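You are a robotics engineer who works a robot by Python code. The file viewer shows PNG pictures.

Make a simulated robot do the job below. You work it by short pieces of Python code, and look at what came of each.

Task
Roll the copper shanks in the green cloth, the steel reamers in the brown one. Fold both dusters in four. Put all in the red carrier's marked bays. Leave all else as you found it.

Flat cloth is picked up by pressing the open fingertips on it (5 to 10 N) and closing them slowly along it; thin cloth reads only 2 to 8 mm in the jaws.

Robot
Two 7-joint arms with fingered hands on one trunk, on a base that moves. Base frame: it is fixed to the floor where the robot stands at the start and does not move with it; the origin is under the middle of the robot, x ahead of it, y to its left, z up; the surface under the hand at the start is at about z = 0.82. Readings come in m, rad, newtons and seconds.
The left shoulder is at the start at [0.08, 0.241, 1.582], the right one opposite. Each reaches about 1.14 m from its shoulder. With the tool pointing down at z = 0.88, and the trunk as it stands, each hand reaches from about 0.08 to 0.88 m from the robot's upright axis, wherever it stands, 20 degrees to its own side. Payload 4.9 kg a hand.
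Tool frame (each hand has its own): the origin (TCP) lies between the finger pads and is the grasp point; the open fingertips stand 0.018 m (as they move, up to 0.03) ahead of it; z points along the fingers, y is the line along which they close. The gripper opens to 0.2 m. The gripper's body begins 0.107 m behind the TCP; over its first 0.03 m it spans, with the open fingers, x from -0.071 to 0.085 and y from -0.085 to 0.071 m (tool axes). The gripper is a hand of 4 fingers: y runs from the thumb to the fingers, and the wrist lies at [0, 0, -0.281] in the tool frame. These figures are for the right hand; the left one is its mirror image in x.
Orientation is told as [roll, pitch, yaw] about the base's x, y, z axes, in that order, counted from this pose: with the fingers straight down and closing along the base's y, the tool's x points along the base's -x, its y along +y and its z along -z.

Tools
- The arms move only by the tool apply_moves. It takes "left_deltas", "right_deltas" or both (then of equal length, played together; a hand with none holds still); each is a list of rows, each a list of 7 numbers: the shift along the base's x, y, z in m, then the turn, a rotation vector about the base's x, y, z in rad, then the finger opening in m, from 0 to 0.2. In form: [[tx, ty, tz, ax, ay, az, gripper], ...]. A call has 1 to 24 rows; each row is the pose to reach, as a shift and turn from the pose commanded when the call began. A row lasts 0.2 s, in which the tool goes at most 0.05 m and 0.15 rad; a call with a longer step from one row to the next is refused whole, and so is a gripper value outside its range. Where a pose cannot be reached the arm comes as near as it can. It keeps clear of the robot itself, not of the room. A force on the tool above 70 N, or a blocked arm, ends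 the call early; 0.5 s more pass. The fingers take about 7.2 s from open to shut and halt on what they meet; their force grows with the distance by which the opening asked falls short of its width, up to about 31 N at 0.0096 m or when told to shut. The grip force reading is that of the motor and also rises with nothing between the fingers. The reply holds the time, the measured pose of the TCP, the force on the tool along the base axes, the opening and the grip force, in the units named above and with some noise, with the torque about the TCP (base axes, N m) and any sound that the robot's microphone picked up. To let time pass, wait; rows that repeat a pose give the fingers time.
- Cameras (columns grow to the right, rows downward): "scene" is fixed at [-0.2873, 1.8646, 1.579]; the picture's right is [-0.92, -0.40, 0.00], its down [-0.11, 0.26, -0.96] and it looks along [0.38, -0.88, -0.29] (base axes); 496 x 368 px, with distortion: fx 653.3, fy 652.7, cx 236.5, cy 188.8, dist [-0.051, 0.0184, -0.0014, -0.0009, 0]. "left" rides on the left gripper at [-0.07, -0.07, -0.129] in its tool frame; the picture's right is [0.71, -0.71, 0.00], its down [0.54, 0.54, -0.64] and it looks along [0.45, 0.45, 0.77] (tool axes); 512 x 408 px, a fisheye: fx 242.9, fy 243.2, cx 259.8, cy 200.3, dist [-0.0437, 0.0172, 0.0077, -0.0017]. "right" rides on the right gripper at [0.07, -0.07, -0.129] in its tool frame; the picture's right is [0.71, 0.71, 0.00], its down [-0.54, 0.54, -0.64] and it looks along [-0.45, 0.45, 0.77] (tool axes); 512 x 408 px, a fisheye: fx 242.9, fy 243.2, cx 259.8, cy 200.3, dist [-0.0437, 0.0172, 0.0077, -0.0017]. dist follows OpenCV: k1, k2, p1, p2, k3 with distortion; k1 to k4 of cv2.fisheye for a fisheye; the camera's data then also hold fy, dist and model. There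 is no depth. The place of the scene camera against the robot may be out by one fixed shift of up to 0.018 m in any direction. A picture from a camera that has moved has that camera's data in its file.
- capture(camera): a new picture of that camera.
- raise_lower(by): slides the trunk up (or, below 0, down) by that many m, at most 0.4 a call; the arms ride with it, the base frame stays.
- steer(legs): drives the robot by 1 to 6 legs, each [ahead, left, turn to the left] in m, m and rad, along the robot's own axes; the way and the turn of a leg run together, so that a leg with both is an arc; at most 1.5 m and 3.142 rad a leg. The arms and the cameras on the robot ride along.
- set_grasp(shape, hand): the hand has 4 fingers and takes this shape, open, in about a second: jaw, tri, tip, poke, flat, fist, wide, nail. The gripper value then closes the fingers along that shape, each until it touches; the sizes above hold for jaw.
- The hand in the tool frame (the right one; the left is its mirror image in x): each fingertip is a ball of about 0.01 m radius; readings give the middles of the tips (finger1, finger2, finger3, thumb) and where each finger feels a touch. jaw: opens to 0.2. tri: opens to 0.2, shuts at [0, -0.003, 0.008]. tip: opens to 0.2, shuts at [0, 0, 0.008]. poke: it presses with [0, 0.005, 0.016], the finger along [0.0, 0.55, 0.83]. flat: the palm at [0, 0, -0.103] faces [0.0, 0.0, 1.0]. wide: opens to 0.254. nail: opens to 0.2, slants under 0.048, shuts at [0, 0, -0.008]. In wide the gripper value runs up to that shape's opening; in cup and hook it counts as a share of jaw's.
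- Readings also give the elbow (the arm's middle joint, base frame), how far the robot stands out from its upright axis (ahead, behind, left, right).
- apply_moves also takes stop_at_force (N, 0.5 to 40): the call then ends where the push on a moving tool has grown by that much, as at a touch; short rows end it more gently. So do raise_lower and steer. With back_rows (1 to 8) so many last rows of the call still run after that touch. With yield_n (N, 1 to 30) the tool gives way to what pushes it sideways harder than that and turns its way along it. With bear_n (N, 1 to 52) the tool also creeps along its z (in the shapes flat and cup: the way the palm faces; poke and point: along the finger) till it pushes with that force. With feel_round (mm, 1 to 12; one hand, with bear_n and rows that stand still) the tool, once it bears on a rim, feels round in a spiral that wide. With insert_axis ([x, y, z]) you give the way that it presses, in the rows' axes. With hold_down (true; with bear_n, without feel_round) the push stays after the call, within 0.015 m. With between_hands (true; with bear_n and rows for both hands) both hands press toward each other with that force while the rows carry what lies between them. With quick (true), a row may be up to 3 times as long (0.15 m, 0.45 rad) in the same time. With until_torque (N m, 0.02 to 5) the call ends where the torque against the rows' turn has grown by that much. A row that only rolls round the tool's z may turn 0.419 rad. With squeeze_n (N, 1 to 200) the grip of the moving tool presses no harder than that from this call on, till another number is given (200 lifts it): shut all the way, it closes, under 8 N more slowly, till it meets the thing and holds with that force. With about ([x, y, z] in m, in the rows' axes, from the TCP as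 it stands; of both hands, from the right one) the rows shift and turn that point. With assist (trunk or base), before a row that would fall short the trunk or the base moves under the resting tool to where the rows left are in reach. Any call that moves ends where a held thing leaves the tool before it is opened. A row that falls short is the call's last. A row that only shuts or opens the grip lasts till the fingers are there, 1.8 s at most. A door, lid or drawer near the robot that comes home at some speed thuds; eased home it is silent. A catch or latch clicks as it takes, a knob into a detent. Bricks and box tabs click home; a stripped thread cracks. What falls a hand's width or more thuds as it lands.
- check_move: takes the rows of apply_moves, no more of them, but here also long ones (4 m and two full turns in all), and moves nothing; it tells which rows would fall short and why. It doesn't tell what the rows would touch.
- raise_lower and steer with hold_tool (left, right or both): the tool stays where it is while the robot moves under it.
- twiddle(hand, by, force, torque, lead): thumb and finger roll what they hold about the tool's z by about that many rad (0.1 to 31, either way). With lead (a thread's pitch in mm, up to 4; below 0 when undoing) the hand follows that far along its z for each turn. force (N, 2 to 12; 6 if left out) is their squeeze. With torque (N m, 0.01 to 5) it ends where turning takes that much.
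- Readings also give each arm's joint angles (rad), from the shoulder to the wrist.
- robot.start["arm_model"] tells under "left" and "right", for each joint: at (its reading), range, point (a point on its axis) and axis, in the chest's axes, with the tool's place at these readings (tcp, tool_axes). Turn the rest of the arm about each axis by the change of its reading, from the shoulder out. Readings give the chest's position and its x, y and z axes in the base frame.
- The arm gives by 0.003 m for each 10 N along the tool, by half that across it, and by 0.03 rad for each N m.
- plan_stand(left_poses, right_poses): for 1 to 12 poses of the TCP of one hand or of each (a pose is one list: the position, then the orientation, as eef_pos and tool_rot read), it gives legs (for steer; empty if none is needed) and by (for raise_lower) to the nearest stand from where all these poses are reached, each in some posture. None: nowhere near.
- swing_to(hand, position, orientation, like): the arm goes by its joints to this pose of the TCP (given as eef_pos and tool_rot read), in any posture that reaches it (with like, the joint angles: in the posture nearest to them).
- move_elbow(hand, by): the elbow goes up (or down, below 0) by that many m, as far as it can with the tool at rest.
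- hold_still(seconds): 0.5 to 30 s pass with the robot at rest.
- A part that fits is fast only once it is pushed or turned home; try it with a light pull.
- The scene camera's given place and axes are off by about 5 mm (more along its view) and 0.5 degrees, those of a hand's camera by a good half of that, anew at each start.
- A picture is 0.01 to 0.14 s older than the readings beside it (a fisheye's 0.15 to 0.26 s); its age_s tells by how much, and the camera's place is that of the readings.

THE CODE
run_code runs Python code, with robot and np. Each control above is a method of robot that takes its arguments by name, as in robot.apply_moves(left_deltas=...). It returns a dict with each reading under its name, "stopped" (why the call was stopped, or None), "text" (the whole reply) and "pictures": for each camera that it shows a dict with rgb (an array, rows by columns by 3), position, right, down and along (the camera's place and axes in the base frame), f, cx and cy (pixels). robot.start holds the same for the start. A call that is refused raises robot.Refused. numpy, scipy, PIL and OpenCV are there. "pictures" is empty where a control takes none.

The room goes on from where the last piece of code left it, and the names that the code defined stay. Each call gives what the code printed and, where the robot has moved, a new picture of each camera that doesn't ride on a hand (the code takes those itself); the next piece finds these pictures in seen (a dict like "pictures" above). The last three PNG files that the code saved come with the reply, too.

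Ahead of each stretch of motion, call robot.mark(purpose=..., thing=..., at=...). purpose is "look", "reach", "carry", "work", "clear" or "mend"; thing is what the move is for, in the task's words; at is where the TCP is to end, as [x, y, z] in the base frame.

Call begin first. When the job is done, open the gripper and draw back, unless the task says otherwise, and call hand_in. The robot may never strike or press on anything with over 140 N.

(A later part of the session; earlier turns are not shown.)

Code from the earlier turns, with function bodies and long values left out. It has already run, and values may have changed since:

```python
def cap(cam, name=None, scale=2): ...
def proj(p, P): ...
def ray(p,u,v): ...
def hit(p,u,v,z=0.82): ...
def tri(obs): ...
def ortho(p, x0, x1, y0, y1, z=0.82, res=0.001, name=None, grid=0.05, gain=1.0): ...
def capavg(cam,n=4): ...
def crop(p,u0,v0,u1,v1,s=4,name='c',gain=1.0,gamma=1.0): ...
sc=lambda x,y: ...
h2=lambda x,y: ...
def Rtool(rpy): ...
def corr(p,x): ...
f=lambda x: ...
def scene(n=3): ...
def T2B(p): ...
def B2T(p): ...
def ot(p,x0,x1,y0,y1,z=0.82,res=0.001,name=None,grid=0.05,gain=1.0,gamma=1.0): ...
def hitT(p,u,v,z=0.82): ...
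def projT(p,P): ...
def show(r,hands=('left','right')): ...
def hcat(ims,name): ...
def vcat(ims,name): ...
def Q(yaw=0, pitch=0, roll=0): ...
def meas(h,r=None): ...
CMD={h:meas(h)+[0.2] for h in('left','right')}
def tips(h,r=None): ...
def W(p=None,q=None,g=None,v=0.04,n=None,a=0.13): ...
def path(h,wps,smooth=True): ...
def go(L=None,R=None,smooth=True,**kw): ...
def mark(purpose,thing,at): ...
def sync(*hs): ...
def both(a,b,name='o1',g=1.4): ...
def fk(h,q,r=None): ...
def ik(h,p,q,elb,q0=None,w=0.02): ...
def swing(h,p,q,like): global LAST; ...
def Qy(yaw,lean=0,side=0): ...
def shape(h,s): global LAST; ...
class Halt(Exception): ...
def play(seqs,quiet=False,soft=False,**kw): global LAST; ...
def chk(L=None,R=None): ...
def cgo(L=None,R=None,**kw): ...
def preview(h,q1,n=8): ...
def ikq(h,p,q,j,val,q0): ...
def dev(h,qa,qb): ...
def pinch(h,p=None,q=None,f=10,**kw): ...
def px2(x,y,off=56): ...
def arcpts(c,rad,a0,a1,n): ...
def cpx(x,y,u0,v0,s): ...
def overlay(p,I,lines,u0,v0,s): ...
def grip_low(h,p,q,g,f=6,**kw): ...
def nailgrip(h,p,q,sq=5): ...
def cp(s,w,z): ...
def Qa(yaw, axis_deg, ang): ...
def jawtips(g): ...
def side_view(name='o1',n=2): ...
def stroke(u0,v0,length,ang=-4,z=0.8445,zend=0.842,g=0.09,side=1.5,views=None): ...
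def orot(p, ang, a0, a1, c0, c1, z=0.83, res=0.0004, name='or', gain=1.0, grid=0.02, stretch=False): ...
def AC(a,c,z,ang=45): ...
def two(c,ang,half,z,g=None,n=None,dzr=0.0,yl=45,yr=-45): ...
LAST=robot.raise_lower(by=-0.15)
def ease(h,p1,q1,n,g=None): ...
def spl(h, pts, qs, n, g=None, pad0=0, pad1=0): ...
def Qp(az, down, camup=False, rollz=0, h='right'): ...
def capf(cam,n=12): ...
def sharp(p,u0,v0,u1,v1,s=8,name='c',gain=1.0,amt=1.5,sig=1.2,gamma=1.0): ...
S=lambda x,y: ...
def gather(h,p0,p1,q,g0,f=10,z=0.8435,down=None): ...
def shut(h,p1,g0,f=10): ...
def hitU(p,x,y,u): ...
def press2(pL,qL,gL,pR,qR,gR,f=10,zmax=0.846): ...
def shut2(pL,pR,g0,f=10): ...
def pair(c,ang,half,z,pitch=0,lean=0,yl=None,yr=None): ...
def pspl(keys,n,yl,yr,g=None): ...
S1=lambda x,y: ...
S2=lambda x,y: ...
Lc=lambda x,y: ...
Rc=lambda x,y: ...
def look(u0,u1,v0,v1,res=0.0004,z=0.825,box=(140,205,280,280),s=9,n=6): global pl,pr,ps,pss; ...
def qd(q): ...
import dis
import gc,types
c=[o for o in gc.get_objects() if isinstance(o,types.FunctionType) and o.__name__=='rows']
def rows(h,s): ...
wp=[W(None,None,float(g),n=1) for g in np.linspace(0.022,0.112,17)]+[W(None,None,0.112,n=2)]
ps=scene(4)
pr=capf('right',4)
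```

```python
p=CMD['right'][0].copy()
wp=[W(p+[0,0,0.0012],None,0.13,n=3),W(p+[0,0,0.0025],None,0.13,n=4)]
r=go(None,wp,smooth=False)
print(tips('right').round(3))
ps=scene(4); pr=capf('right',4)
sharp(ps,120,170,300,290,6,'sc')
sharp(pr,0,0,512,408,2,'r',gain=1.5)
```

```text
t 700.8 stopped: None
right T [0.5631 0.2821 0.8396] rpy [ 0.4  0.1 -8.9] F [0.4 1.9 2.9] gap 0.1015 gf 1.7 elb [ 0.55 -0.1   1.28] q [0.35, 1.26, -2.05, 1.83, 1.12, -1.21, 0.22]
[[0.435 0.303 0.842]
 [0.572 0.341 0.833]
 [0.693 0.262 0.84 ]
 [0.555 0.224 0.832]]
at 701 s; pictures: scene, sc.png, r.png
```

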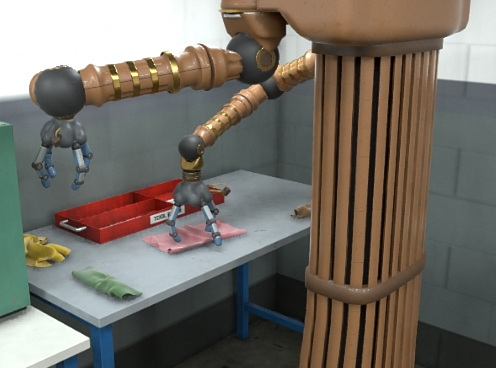

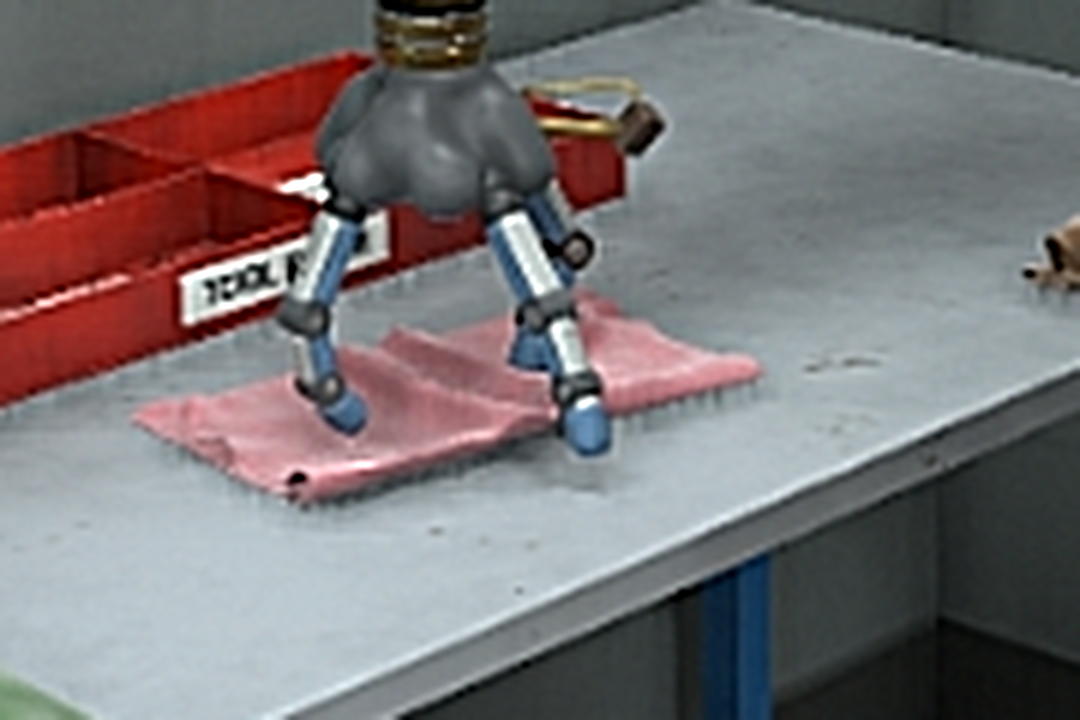

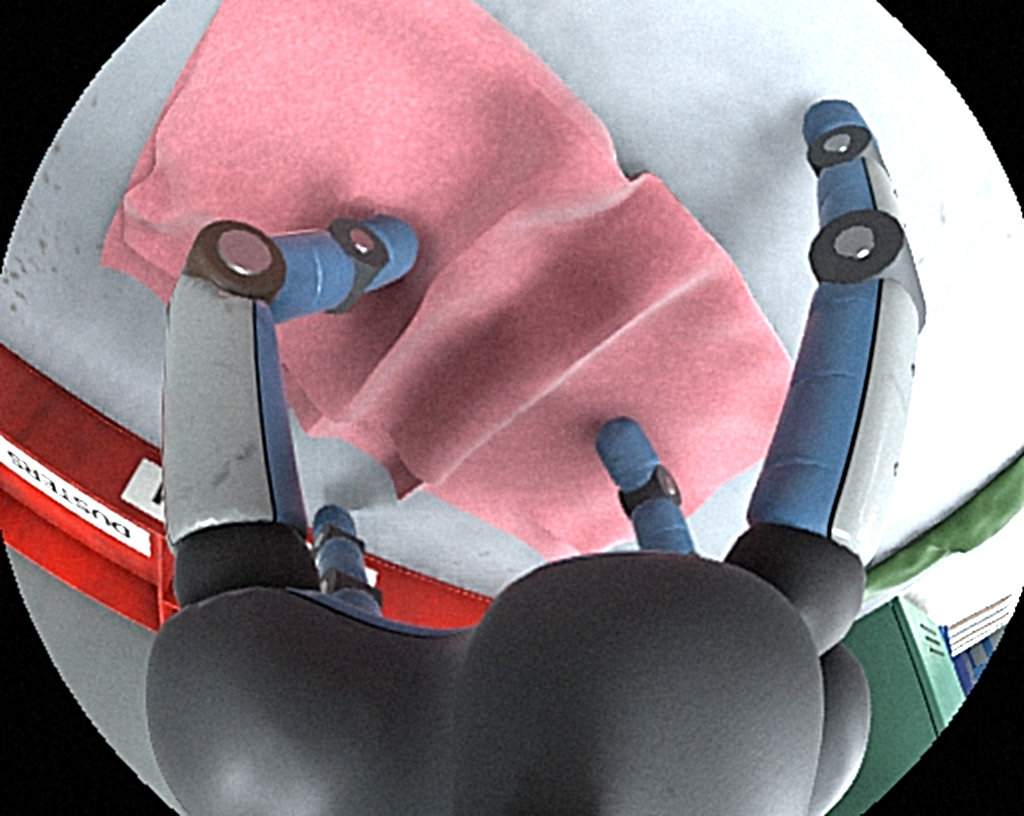

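```python
for xy in [(310,430),(360,395),(430,295),(530,215),(640,178),(400,498),(440,485),(540,395),(730,272)]:
    print(xy, hitT(pr,xy[0]/2,xy[1]/2,0.835).round(3))
for nm,(x,y) in dict(FL=(132,415),NL=(303,502),NR=(762,375),FR=(583,293),r1=(398,327),r2=(345,345)).items():
    print(nm,hitT(ps,120+x/6,170+y/6,0.824).round(3),hitT(ps,120+x/6,170+y/6,0.835).round(3))
pl=capf('left',6)
a=ot(pr,0.42,0.72,0.06,0.50,0.828,0.0005,grid=0.05,gain=1.5)
b=ot(pl,0.42,0.72,0.06,0.50,0.828,0.0005,grid=0.05,gain=1.3)
hcat([a,b],'o1')
sharp(pl,0,0,512,408,2,'l',gain=1.3)
```

```text
(310, 430) [0.636 0.229 0.835]
(360, 395) [0.606 0.24  0.835]
(430, 295) [0.556 0.241 0.835]
(530, 215) [0.517 0.251 0.835]
(640, 178) [0.488 0.269 0.835]
(400, 498) [0.652 0.279 0.835]
(440, 485) [0.632 0.29  0.835]
(540, 395) [0.568 0.294 0.835]
(730, 272) [0.491 0.312 0.835]
FL [0.668 0.405 0.824] [0.646 0.423 0.835]
NL [0.512 0.428 0.824] [0.493 0.446 0.835]
NR [0.455 0.138 0.824] [0.436 0.161 0.835]
FR [0.619 0.104 0.824] [0.598 0.127 0.835]
r1 [0.658 0.215 0.824] [0.637 0.236 0.835]
r2 [0.66  0.255 0.824] [0.638 0.276 0.835]
at 701 s; pictures: o1.png, l.png
```

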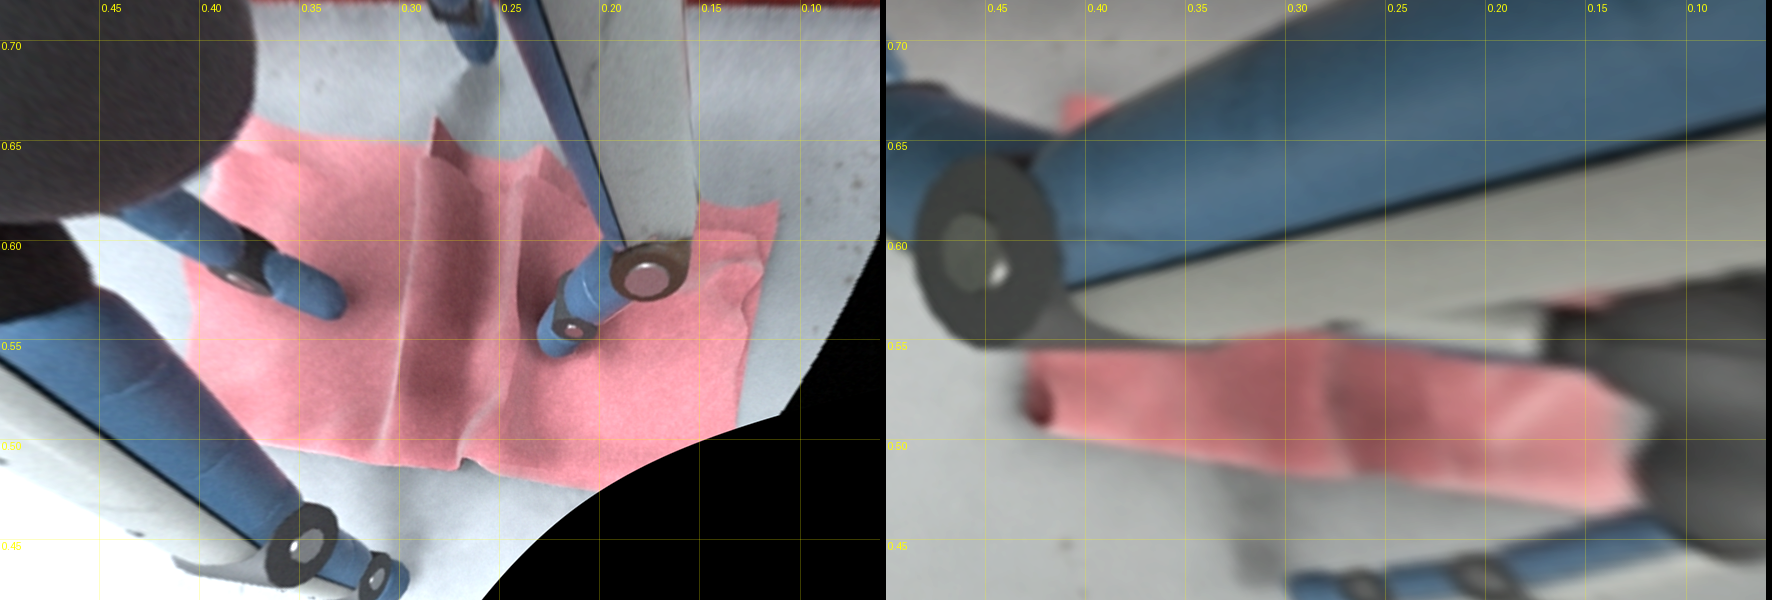

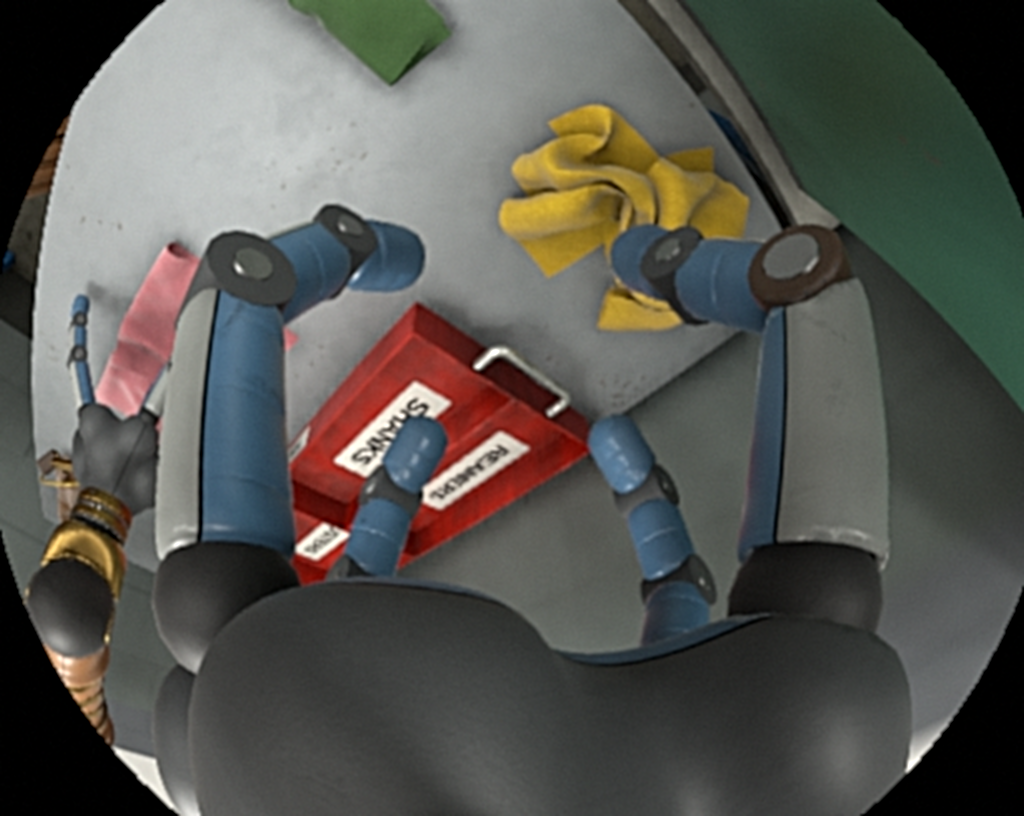

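```python
def Rt(q):  # tool axes in table frame
    return q.as_matrix()@np.diag([-1,1,-1.])
ax=np.array([np.sin(np.radians(9)),np.cos(np.radians(9)),0])
from scipy.spatial.transform import Rotation as Rot
qr=Rot.from_rotvec(np.radians(10)*np.array([ax[1],-ax[0],0]))*Q(-9,0)
print('wrist dir',-Rt(qr)[:,2])
th=np.array([0.555,0.224,0.8312]); off=np.array([0,-0.0595,0.008])
p1=th-Rt(qr)@off
print(p1)
wp=[W(p1,qr,0.10,n=4),W(p1-0.065*ax,qr,0.10,n=10)]
r=cgo(None,wp,smooth=False)
print(tips('right').round(3))
ps=scene(4); pr=capf('right',4)
sharp(ps,120,170,300,290,6,'sc')
ot(pr,0.40,0.72,0.0,0.50,0.826,0.0005,name='o1',grid=0.05,gain=1.5)
```

```text
wrist dir [-0.02716456 -0.17151028  0.98480775]
[0.56394913 0.28050256 0.84941053]
['every row is in reach']
t 704.1 stopped: None
right T [0.5542 0.2161 0.8497] rpy [ 9.7 -0.3 -9.2] F [-0.5  2.   1.9] gap 0.0998 gf 0.0 elb [ 0.5  -0.21  1.29] q [0.62, 1.28, -2.13, 2.01, 1.0, -1.06, 0.17]
[[0.41  0.237 0.862]
 [0.563 0.276 0.852]
 [0.698 0.191 0.863]
 [0.545 0.159 0.832]]
at 704 s; pictures: scene, sc.png, o1.png
```

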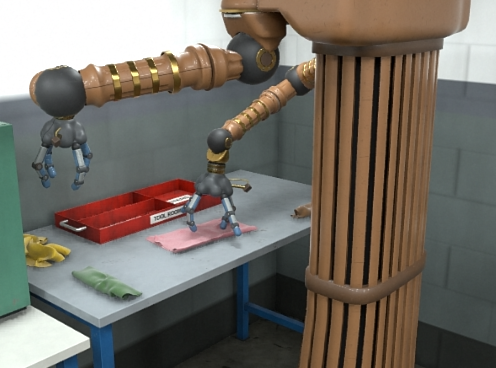

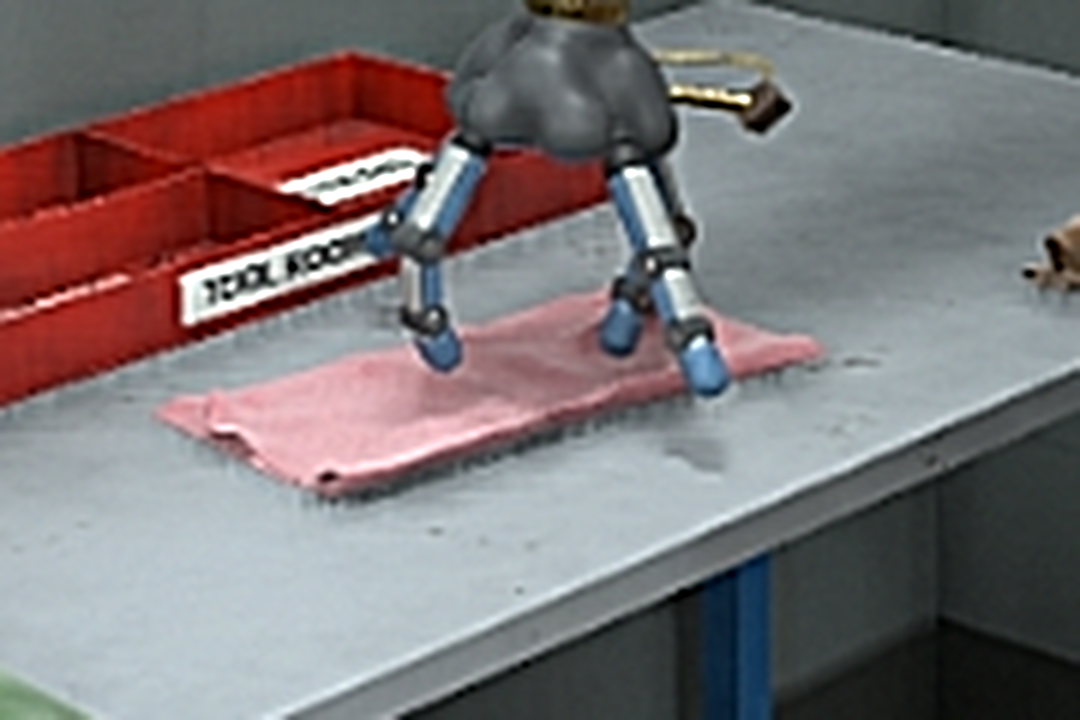

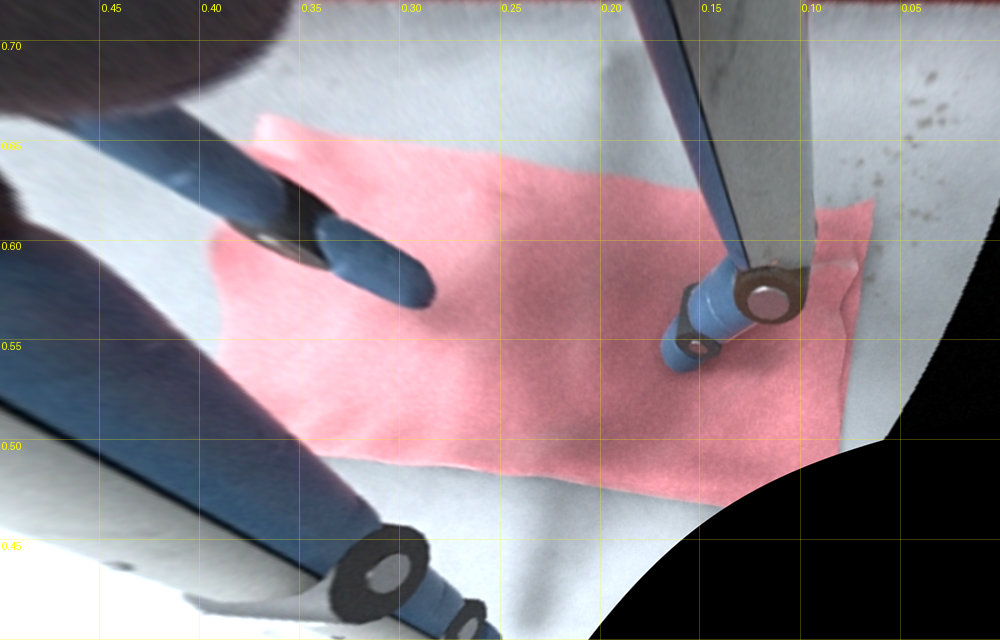

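```python
C={}
for nm,(x,y) in dict(FL=(153,412),NL=(335,497),NR=(823,352),mL=(235,452)).items():
    C[nm]=hitT(ps,120+x/6,170+y/6,0.824); print(nm,C[nm].round(3))
pl=capf('left',6)
ot(pl,0.42,0.72,0.0,0.50,0.826,0.0006,name='o1',grid=0.05,gain=1.3)
```

```text
FL [0.662 0.394 0.824]
NL [0.505 0.413 0.824]
NR [0.452 0.089 0.824]
mL [0.587 0.405 0.824]
at 704 s; pictures: o1.png
```

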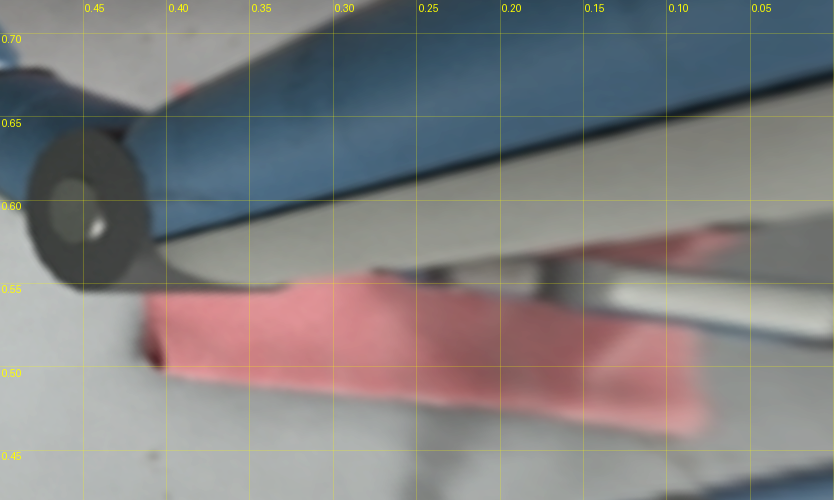

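```python
mark('work','pink duster: pinch up the second fold',(0.557,0.237,0.84))
wp=[W((0.554,0.218,0.862),None,0.09,n=2),W((0.557,0.237,0.862),Q(-8,0),0.043,n=10)]
r=cgo(None,wp,quiet=True)
r=gather('right',(0.557,0.237),(0.557,0.237),Q(-8,0),0.043,f=12,z=0.846)
ps=scene(4); pr=capf('right',4)
sharp(ps,120,170,300,290,6,'sc')
sharp(pr,0,0,512,408,2,'r',gain=1.5)
```

```text
['every row is in reach']
['every row is in reach']
pressed [0.557  0.2372 0.8398] [ 0.2  0.4 14.4] None
t 714.1 stopped: None
right T [0.557  0.2373 0.8397] rpy [-0.2 -0.3 -8.2] F [-0.4  0.2 13.2] gap 0.0003 gf 31.2 elb [ 0.54 -0.14  1.29] q [0.44, 1.28, -2.1, 1.9, 1.09, -1.2, 0.2]
[[0.442 0.254 0.833]
 [0.558 0.246 0.833]
 [0.672 0.221 0.835]
 [0.555 0.228 0.832]]
at 714 s; pictures: scene, sc.png, r.png
```

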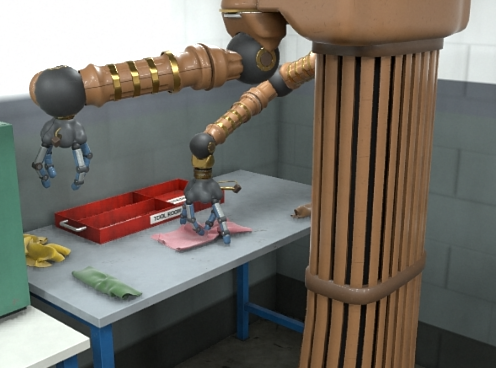

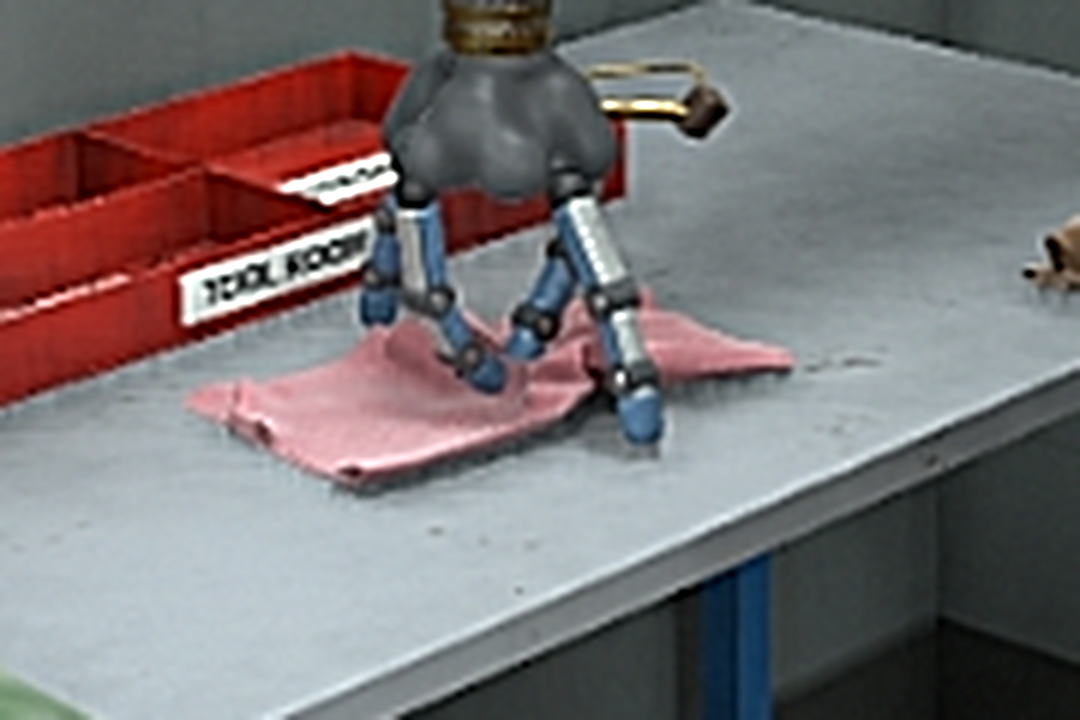

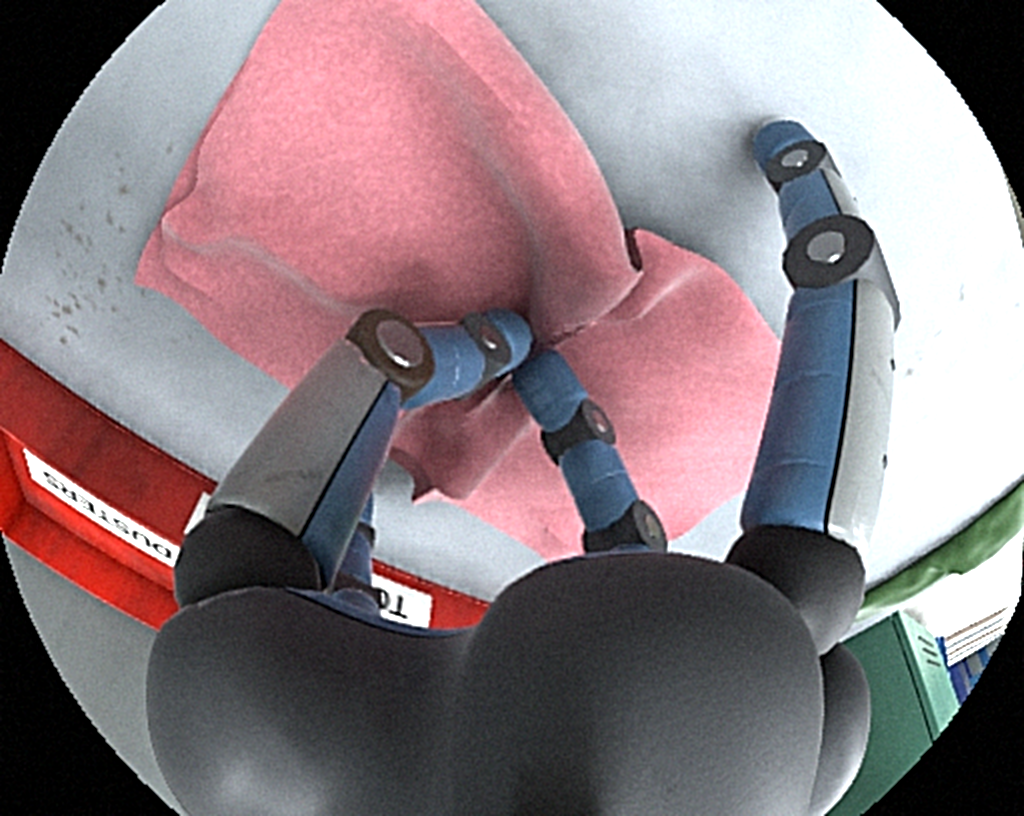

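```python
pr=capf('right',12)
sharp(pr,180,100,370,270,5,'r',gain=1.7,amt=1.0)
ps=scene(10)
sharp(ps,170,212,240,252,14,'sc')
print(LAST['text'][:1500])
```

```text
clock: 714.1
left_eef_pos: [0.8665, 0.4162, 1.0797]
left_tool_rot: [0.002, 0.136, 2.829]
left_wrist_force: [-0.1, 0.7, -1.0]
left_mean force: [-0.14, 0.69, -0.93]
left_ft_torque: [-0.2, -0.05, 0.0]
left_finger_gap: 0.0905
left_grip_force: 0.1
left_shape: jaw
left_fingertips: [[-0.0551, 0.0001, 0.0079], [-0.0004, 0.0546, 0.008], [0.054, -0.0003, 0.0079], [0.0, -0.0546, 0.0077]]
left_joint angles: [1.255, 1.464, -1.665, 1.958, 1.346, -1.419, -0.853]
left_elbow: [0.575, 0.757, 1.385]
right_eef_pos: [0.6028, 0.0567, 0.8397]
right_tool_rot: [-0.003, -0.005, -0.452]
right_wrist_force: [-0.3, 0.3, 13.2]
right_mean force: [-0.84, 0.12, 11.97]
right_ft_torque: [0.12, -0.16, -0.07]
right_finger_gap: 0.0003
right_grip_force: 31.2
right_shape: tip
right_fingertips: [[0.1163, 0.0001, 0.0061], [0.0007, 0.0091, 0.0068], [-0.1161, 0.0001, 0.0055], [0.0006, -0.0091, 0.0078]]
right_touch: [-, -, -, [0.0046, -0.0104, 0.0204]]
right_joint angles: [0.44, 1.283, -2.096, 1.901, 1.089, -1.203, 0.204]
right_elbow: [0.468, -0.299, 1.289]
right joints allow a turn about the tool's z of: [3.665, -3.491]
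trunk travel left (down, up): [-0.454, 0.386]
robot x, y, heading: [0.1302, 0.2176, -0.309]
stands out: [0.73, 0.3, 0.73, 0.46]
chest position: [0.137, 0.217, 1.4365]
chest axes: [[0.9524, -0.305, -0.0036], [0.305, 0.9524, -0.0016], [0.004, 0.0004, 1.0]]
at 714 s; pictures: r.png, sc.png
```

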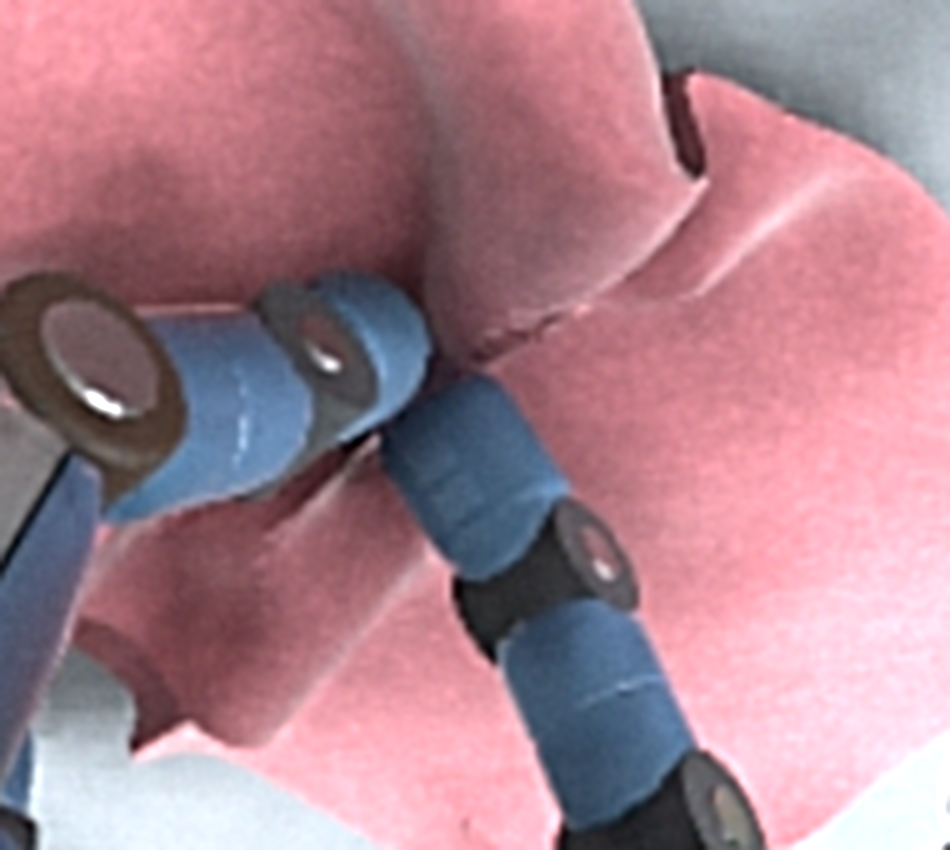

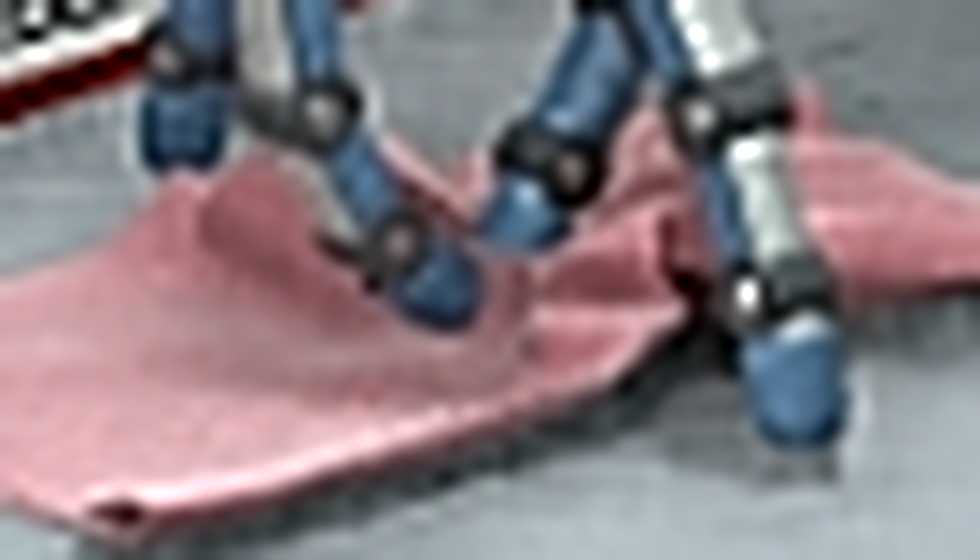

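```python
r=cgo(None,[W((0.557,0.237,0.86),None,0,n=3),W((0.557,0.237,0.925),None,0,n=4)])
ps=scene(3); pr=capf('right',3)
sharp(ps,120,170,300,290,6,'sc')
sharp(pr,0,0,512,408,2,'r',gain=1.5)
```

```text
['every row is in reach']
t 716.3 stopped: None
right T [0.5573 0.2364 0.9264] rpy [-0.3 -0.2 -8.2] F [-1.3  1.5 -1.8] gap 0.0 gf 31.3 elb [ 0.55 -0.16  1.34] q [0.47, 1.38, -1.99, 2.03, 1.2, -1.3, 0.23]
at 716 s; pictures: scene, sc.png, r.png
```

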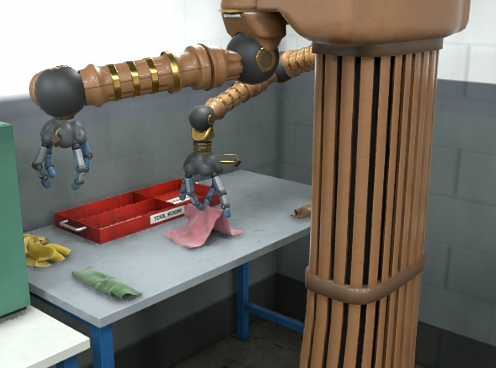

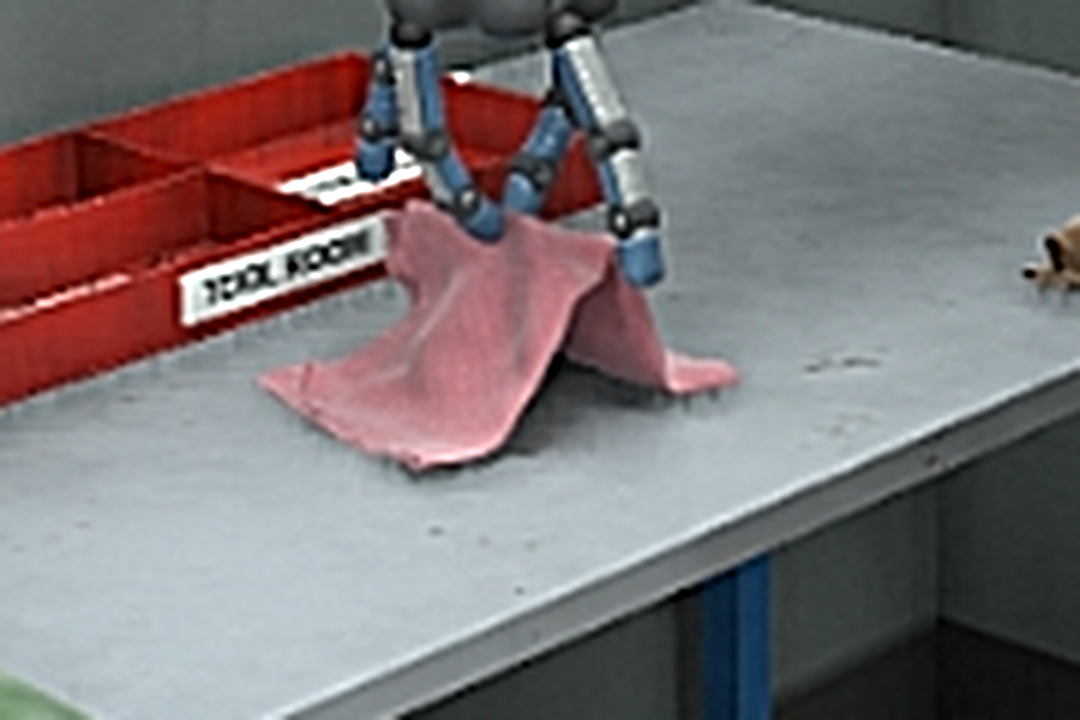

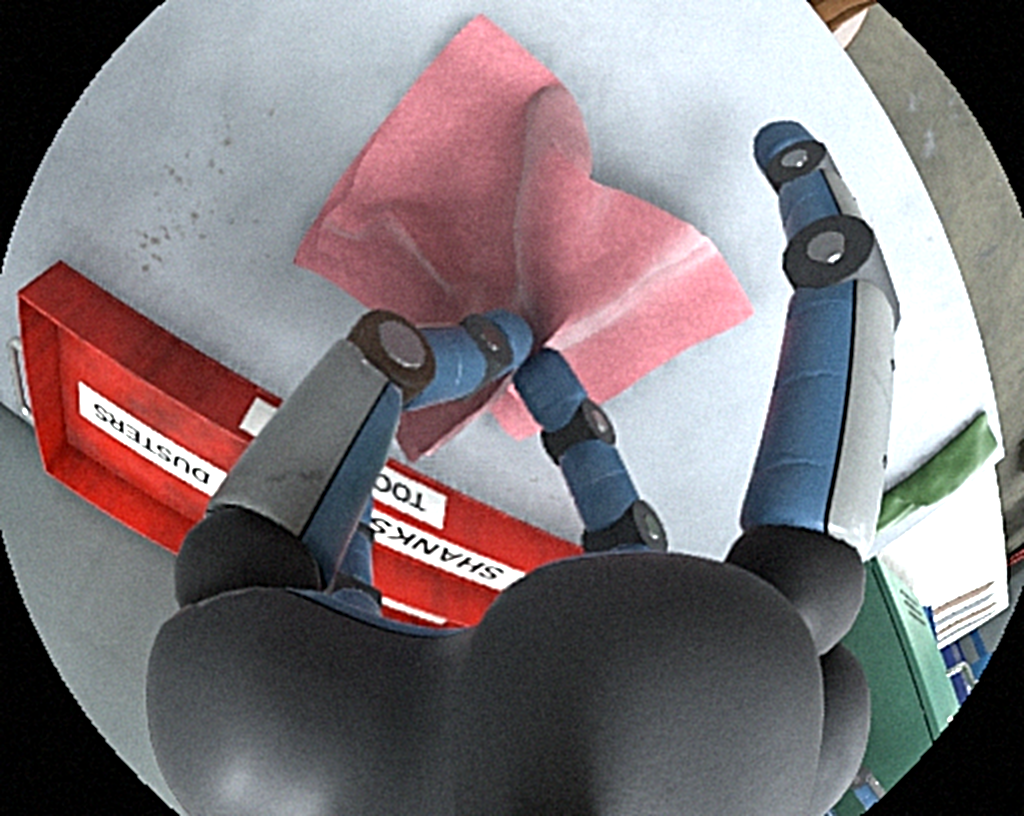

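```python
mark('work','pink duster: second fold',(0.60,-0.21,0.86))
Rr=spl('right',[(0.565,0.215,0.99),(0.585,0.12,1.015),(0.60,0.02,1.01)],[Q(-6,0),Q(-3,0),Q(0,0,5)],10,g=0)
r=cgo(None,Rr,smooth=False)
ps=scene(1); pr=capf('right',1)
sharp(ps,170,140,310,260,7,'sc')
sharp(pr,0,0,512,408,2,'r',gain=1.5)
```

```text
['every row is in reach']
t 718.9 stopped: None
right T [0.6003 0.0186 1.0108] rpy [ 4.8  0.2 -0.2] F [-0.9  1.4 -1. ] gap 0.0 gf 31.2 elb [ 0.41 -0.35  1.42] q [1.01, 1.58, -1.94, 2.16, 1.4, -1.18, -0.39]
at 719 s; pictures: scene, sc.png, r.png
```

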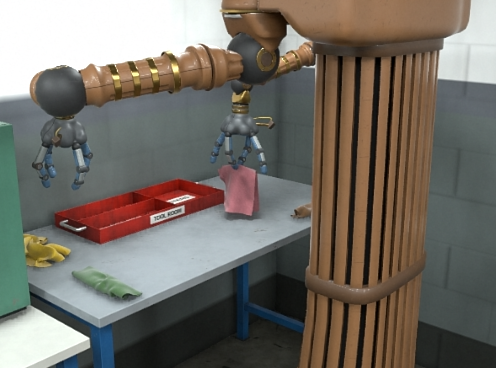

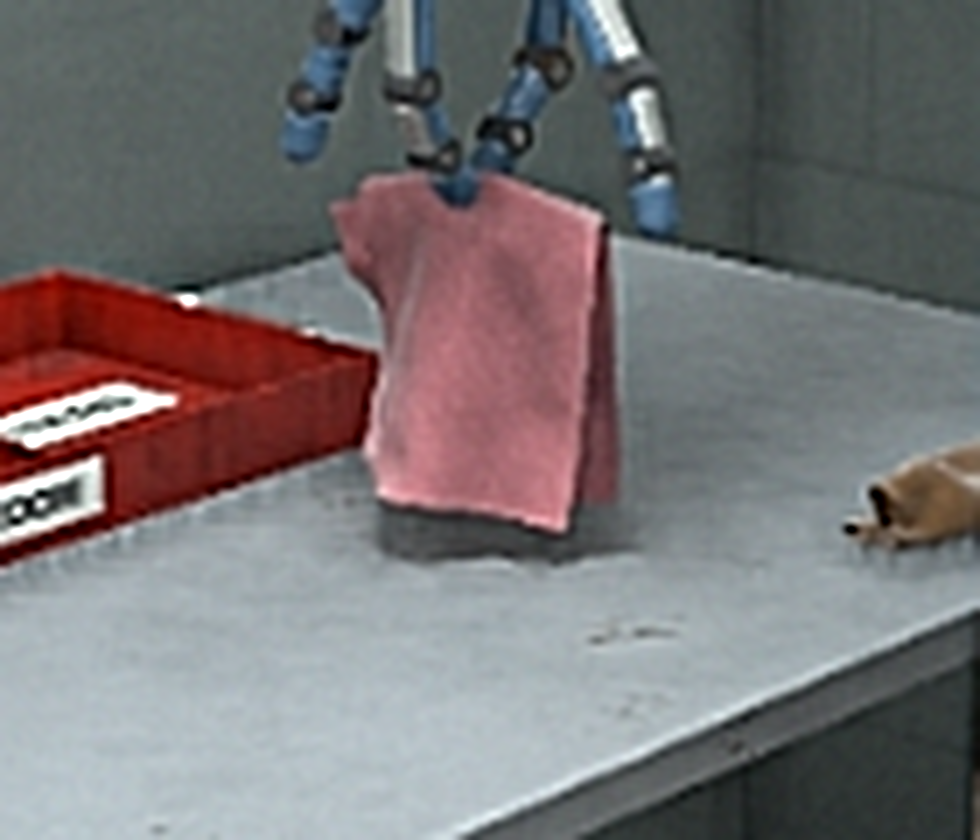

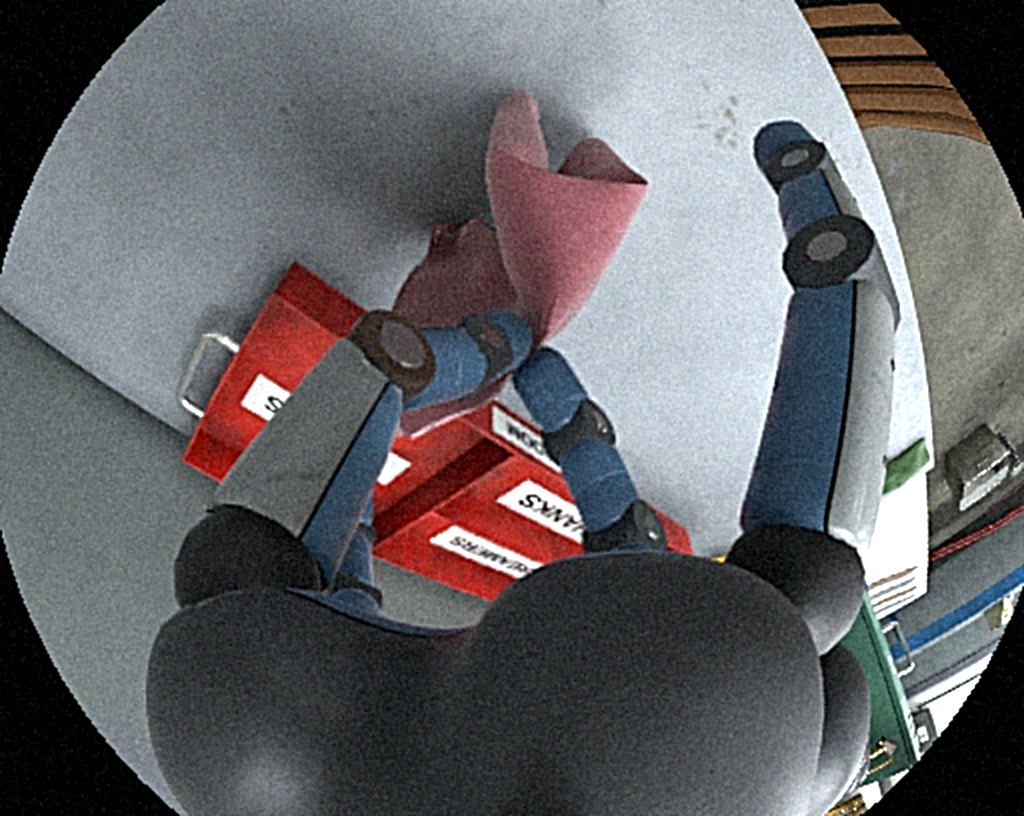

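```python
pts=[(0.60,-0.025,0.985),(0.60,-0.08,0.955),(0.60,-0.14,0.908),(0.60,-0.195,0.872),(0.60,-0.235,0.857)]
Rr=spl('right',pts,[Q(0,0,a) for a in (12,20,27,32,35)],15,g=0)
r=cgo(None,Rr,smooth=False)
ps=scene(2); pr=capf('right',2)
sharp(ps,200,150,320,250,8,'sc')
sharp(pr,0,0,512,408,2,'r',gain=1.5)
```

```text
['every row is in reach']
t 726.0 stopped: None
right T [ 0.6002 -0.2366  0.8576] rpy [35.1 -0.2  0.3] F [-2.4 -0.9 -0.9] gap 0.0 gf 31.0 elb [ 0.22 -0.4   1.26] q [1.47, 1.21, -1.96, 1.44, 1.9, -1.18, -1.73]
at 726 s; pictures: scene, sc.png, r.png
```

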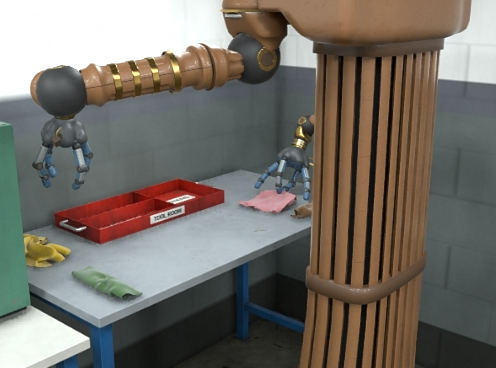

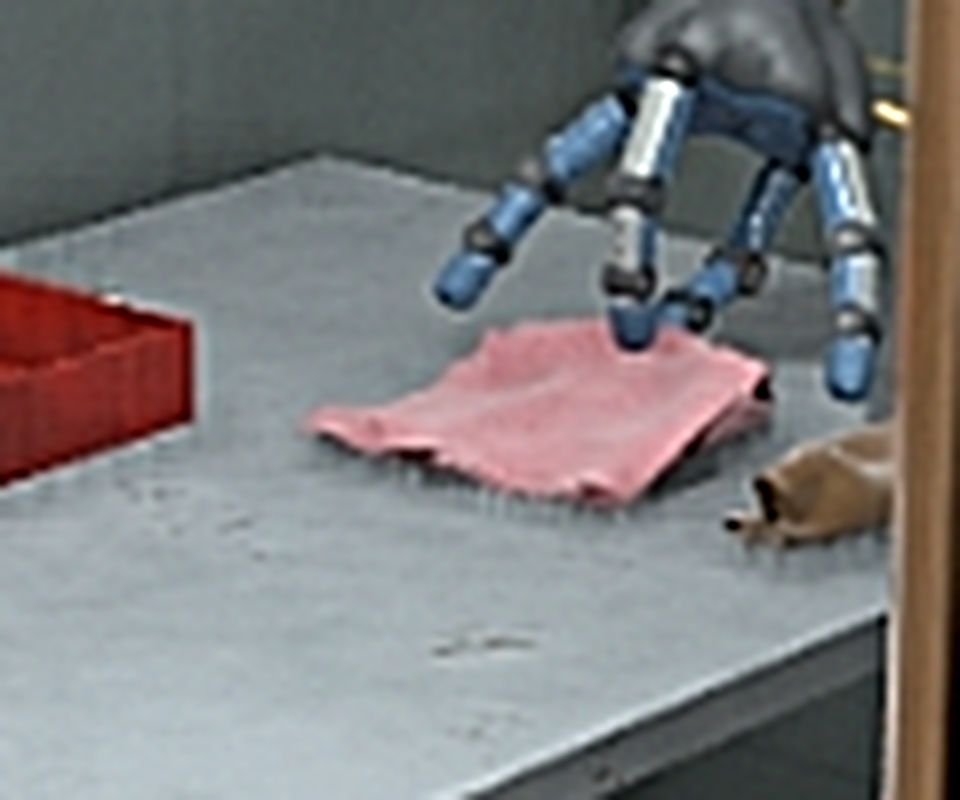

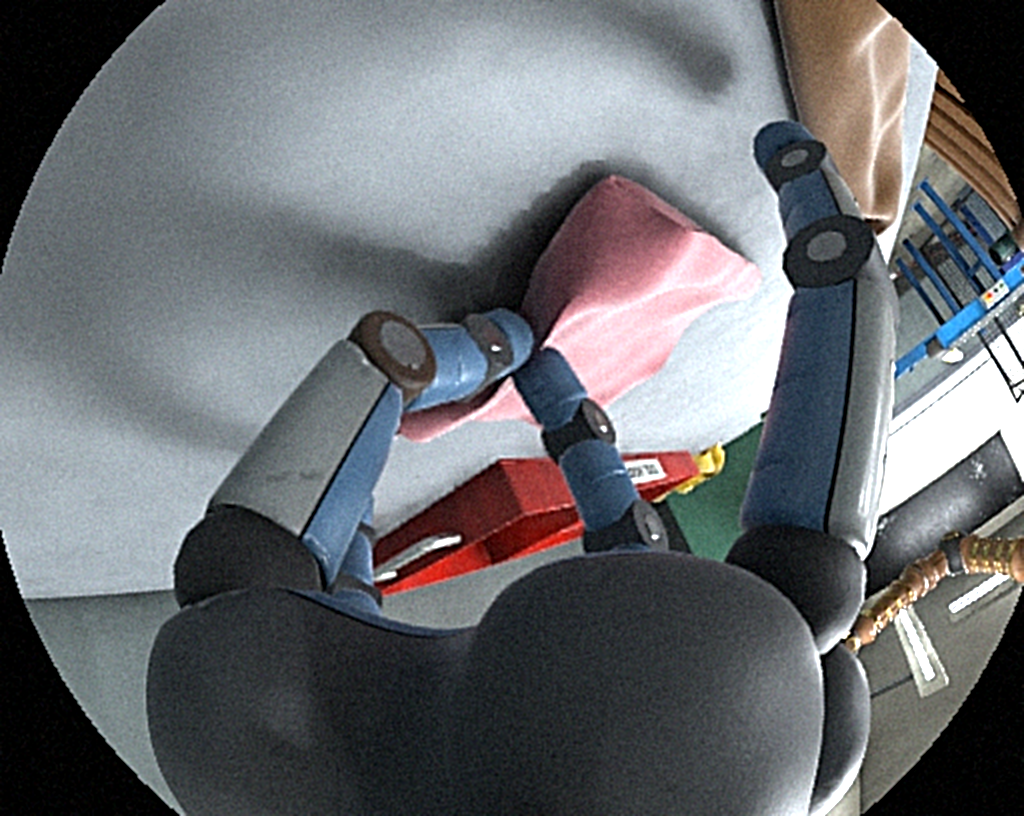

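```python
mark('clear','pink duster: let go',(0.61,-0.20,1.0))
r=cgo(None,[W((0.60,-0.236,0.856),None,0.028,n=6)],smooth=False,quiet=True)
Rr=spl('right',[(0.602,-0.26,0.872),(0.606,-0.262,0.92),(0.61,-0.19,1.0)],[Q(0,0,33),Q(0,0,22),Q(0,0,3)],11,g=0.035)
r=cgo(None,Rr,smooth=False)
ps=scene(8); pr=capf('right',8)
sharp(ps,225,175,320,235,10,'sc')
ot(pr,0.46,0.76,-0.33,-0.01,0.83,0.0004,name='o1',grid=0.05,gain=1.4)
sharp(pr,0,0,512,408,2,'r',gain=1.3)
```

```text
['every row is in reach']
['every row is in reach']
t 731.2 stopped: None
right T [ 0.6108 -0.1909  1.0013] rpy [3.1 0.1 0.2] F [-0.7 -0.1 -0.5] gap 0.0365 gf 0.0 elb [ 0.29 -0.42  1.45] q [1.31, 1.64, -1.98, 2.0, 1.5, -1.13, -0.9]
at 731 s; pictures: scene, sc.png, o1.png, r.png
```

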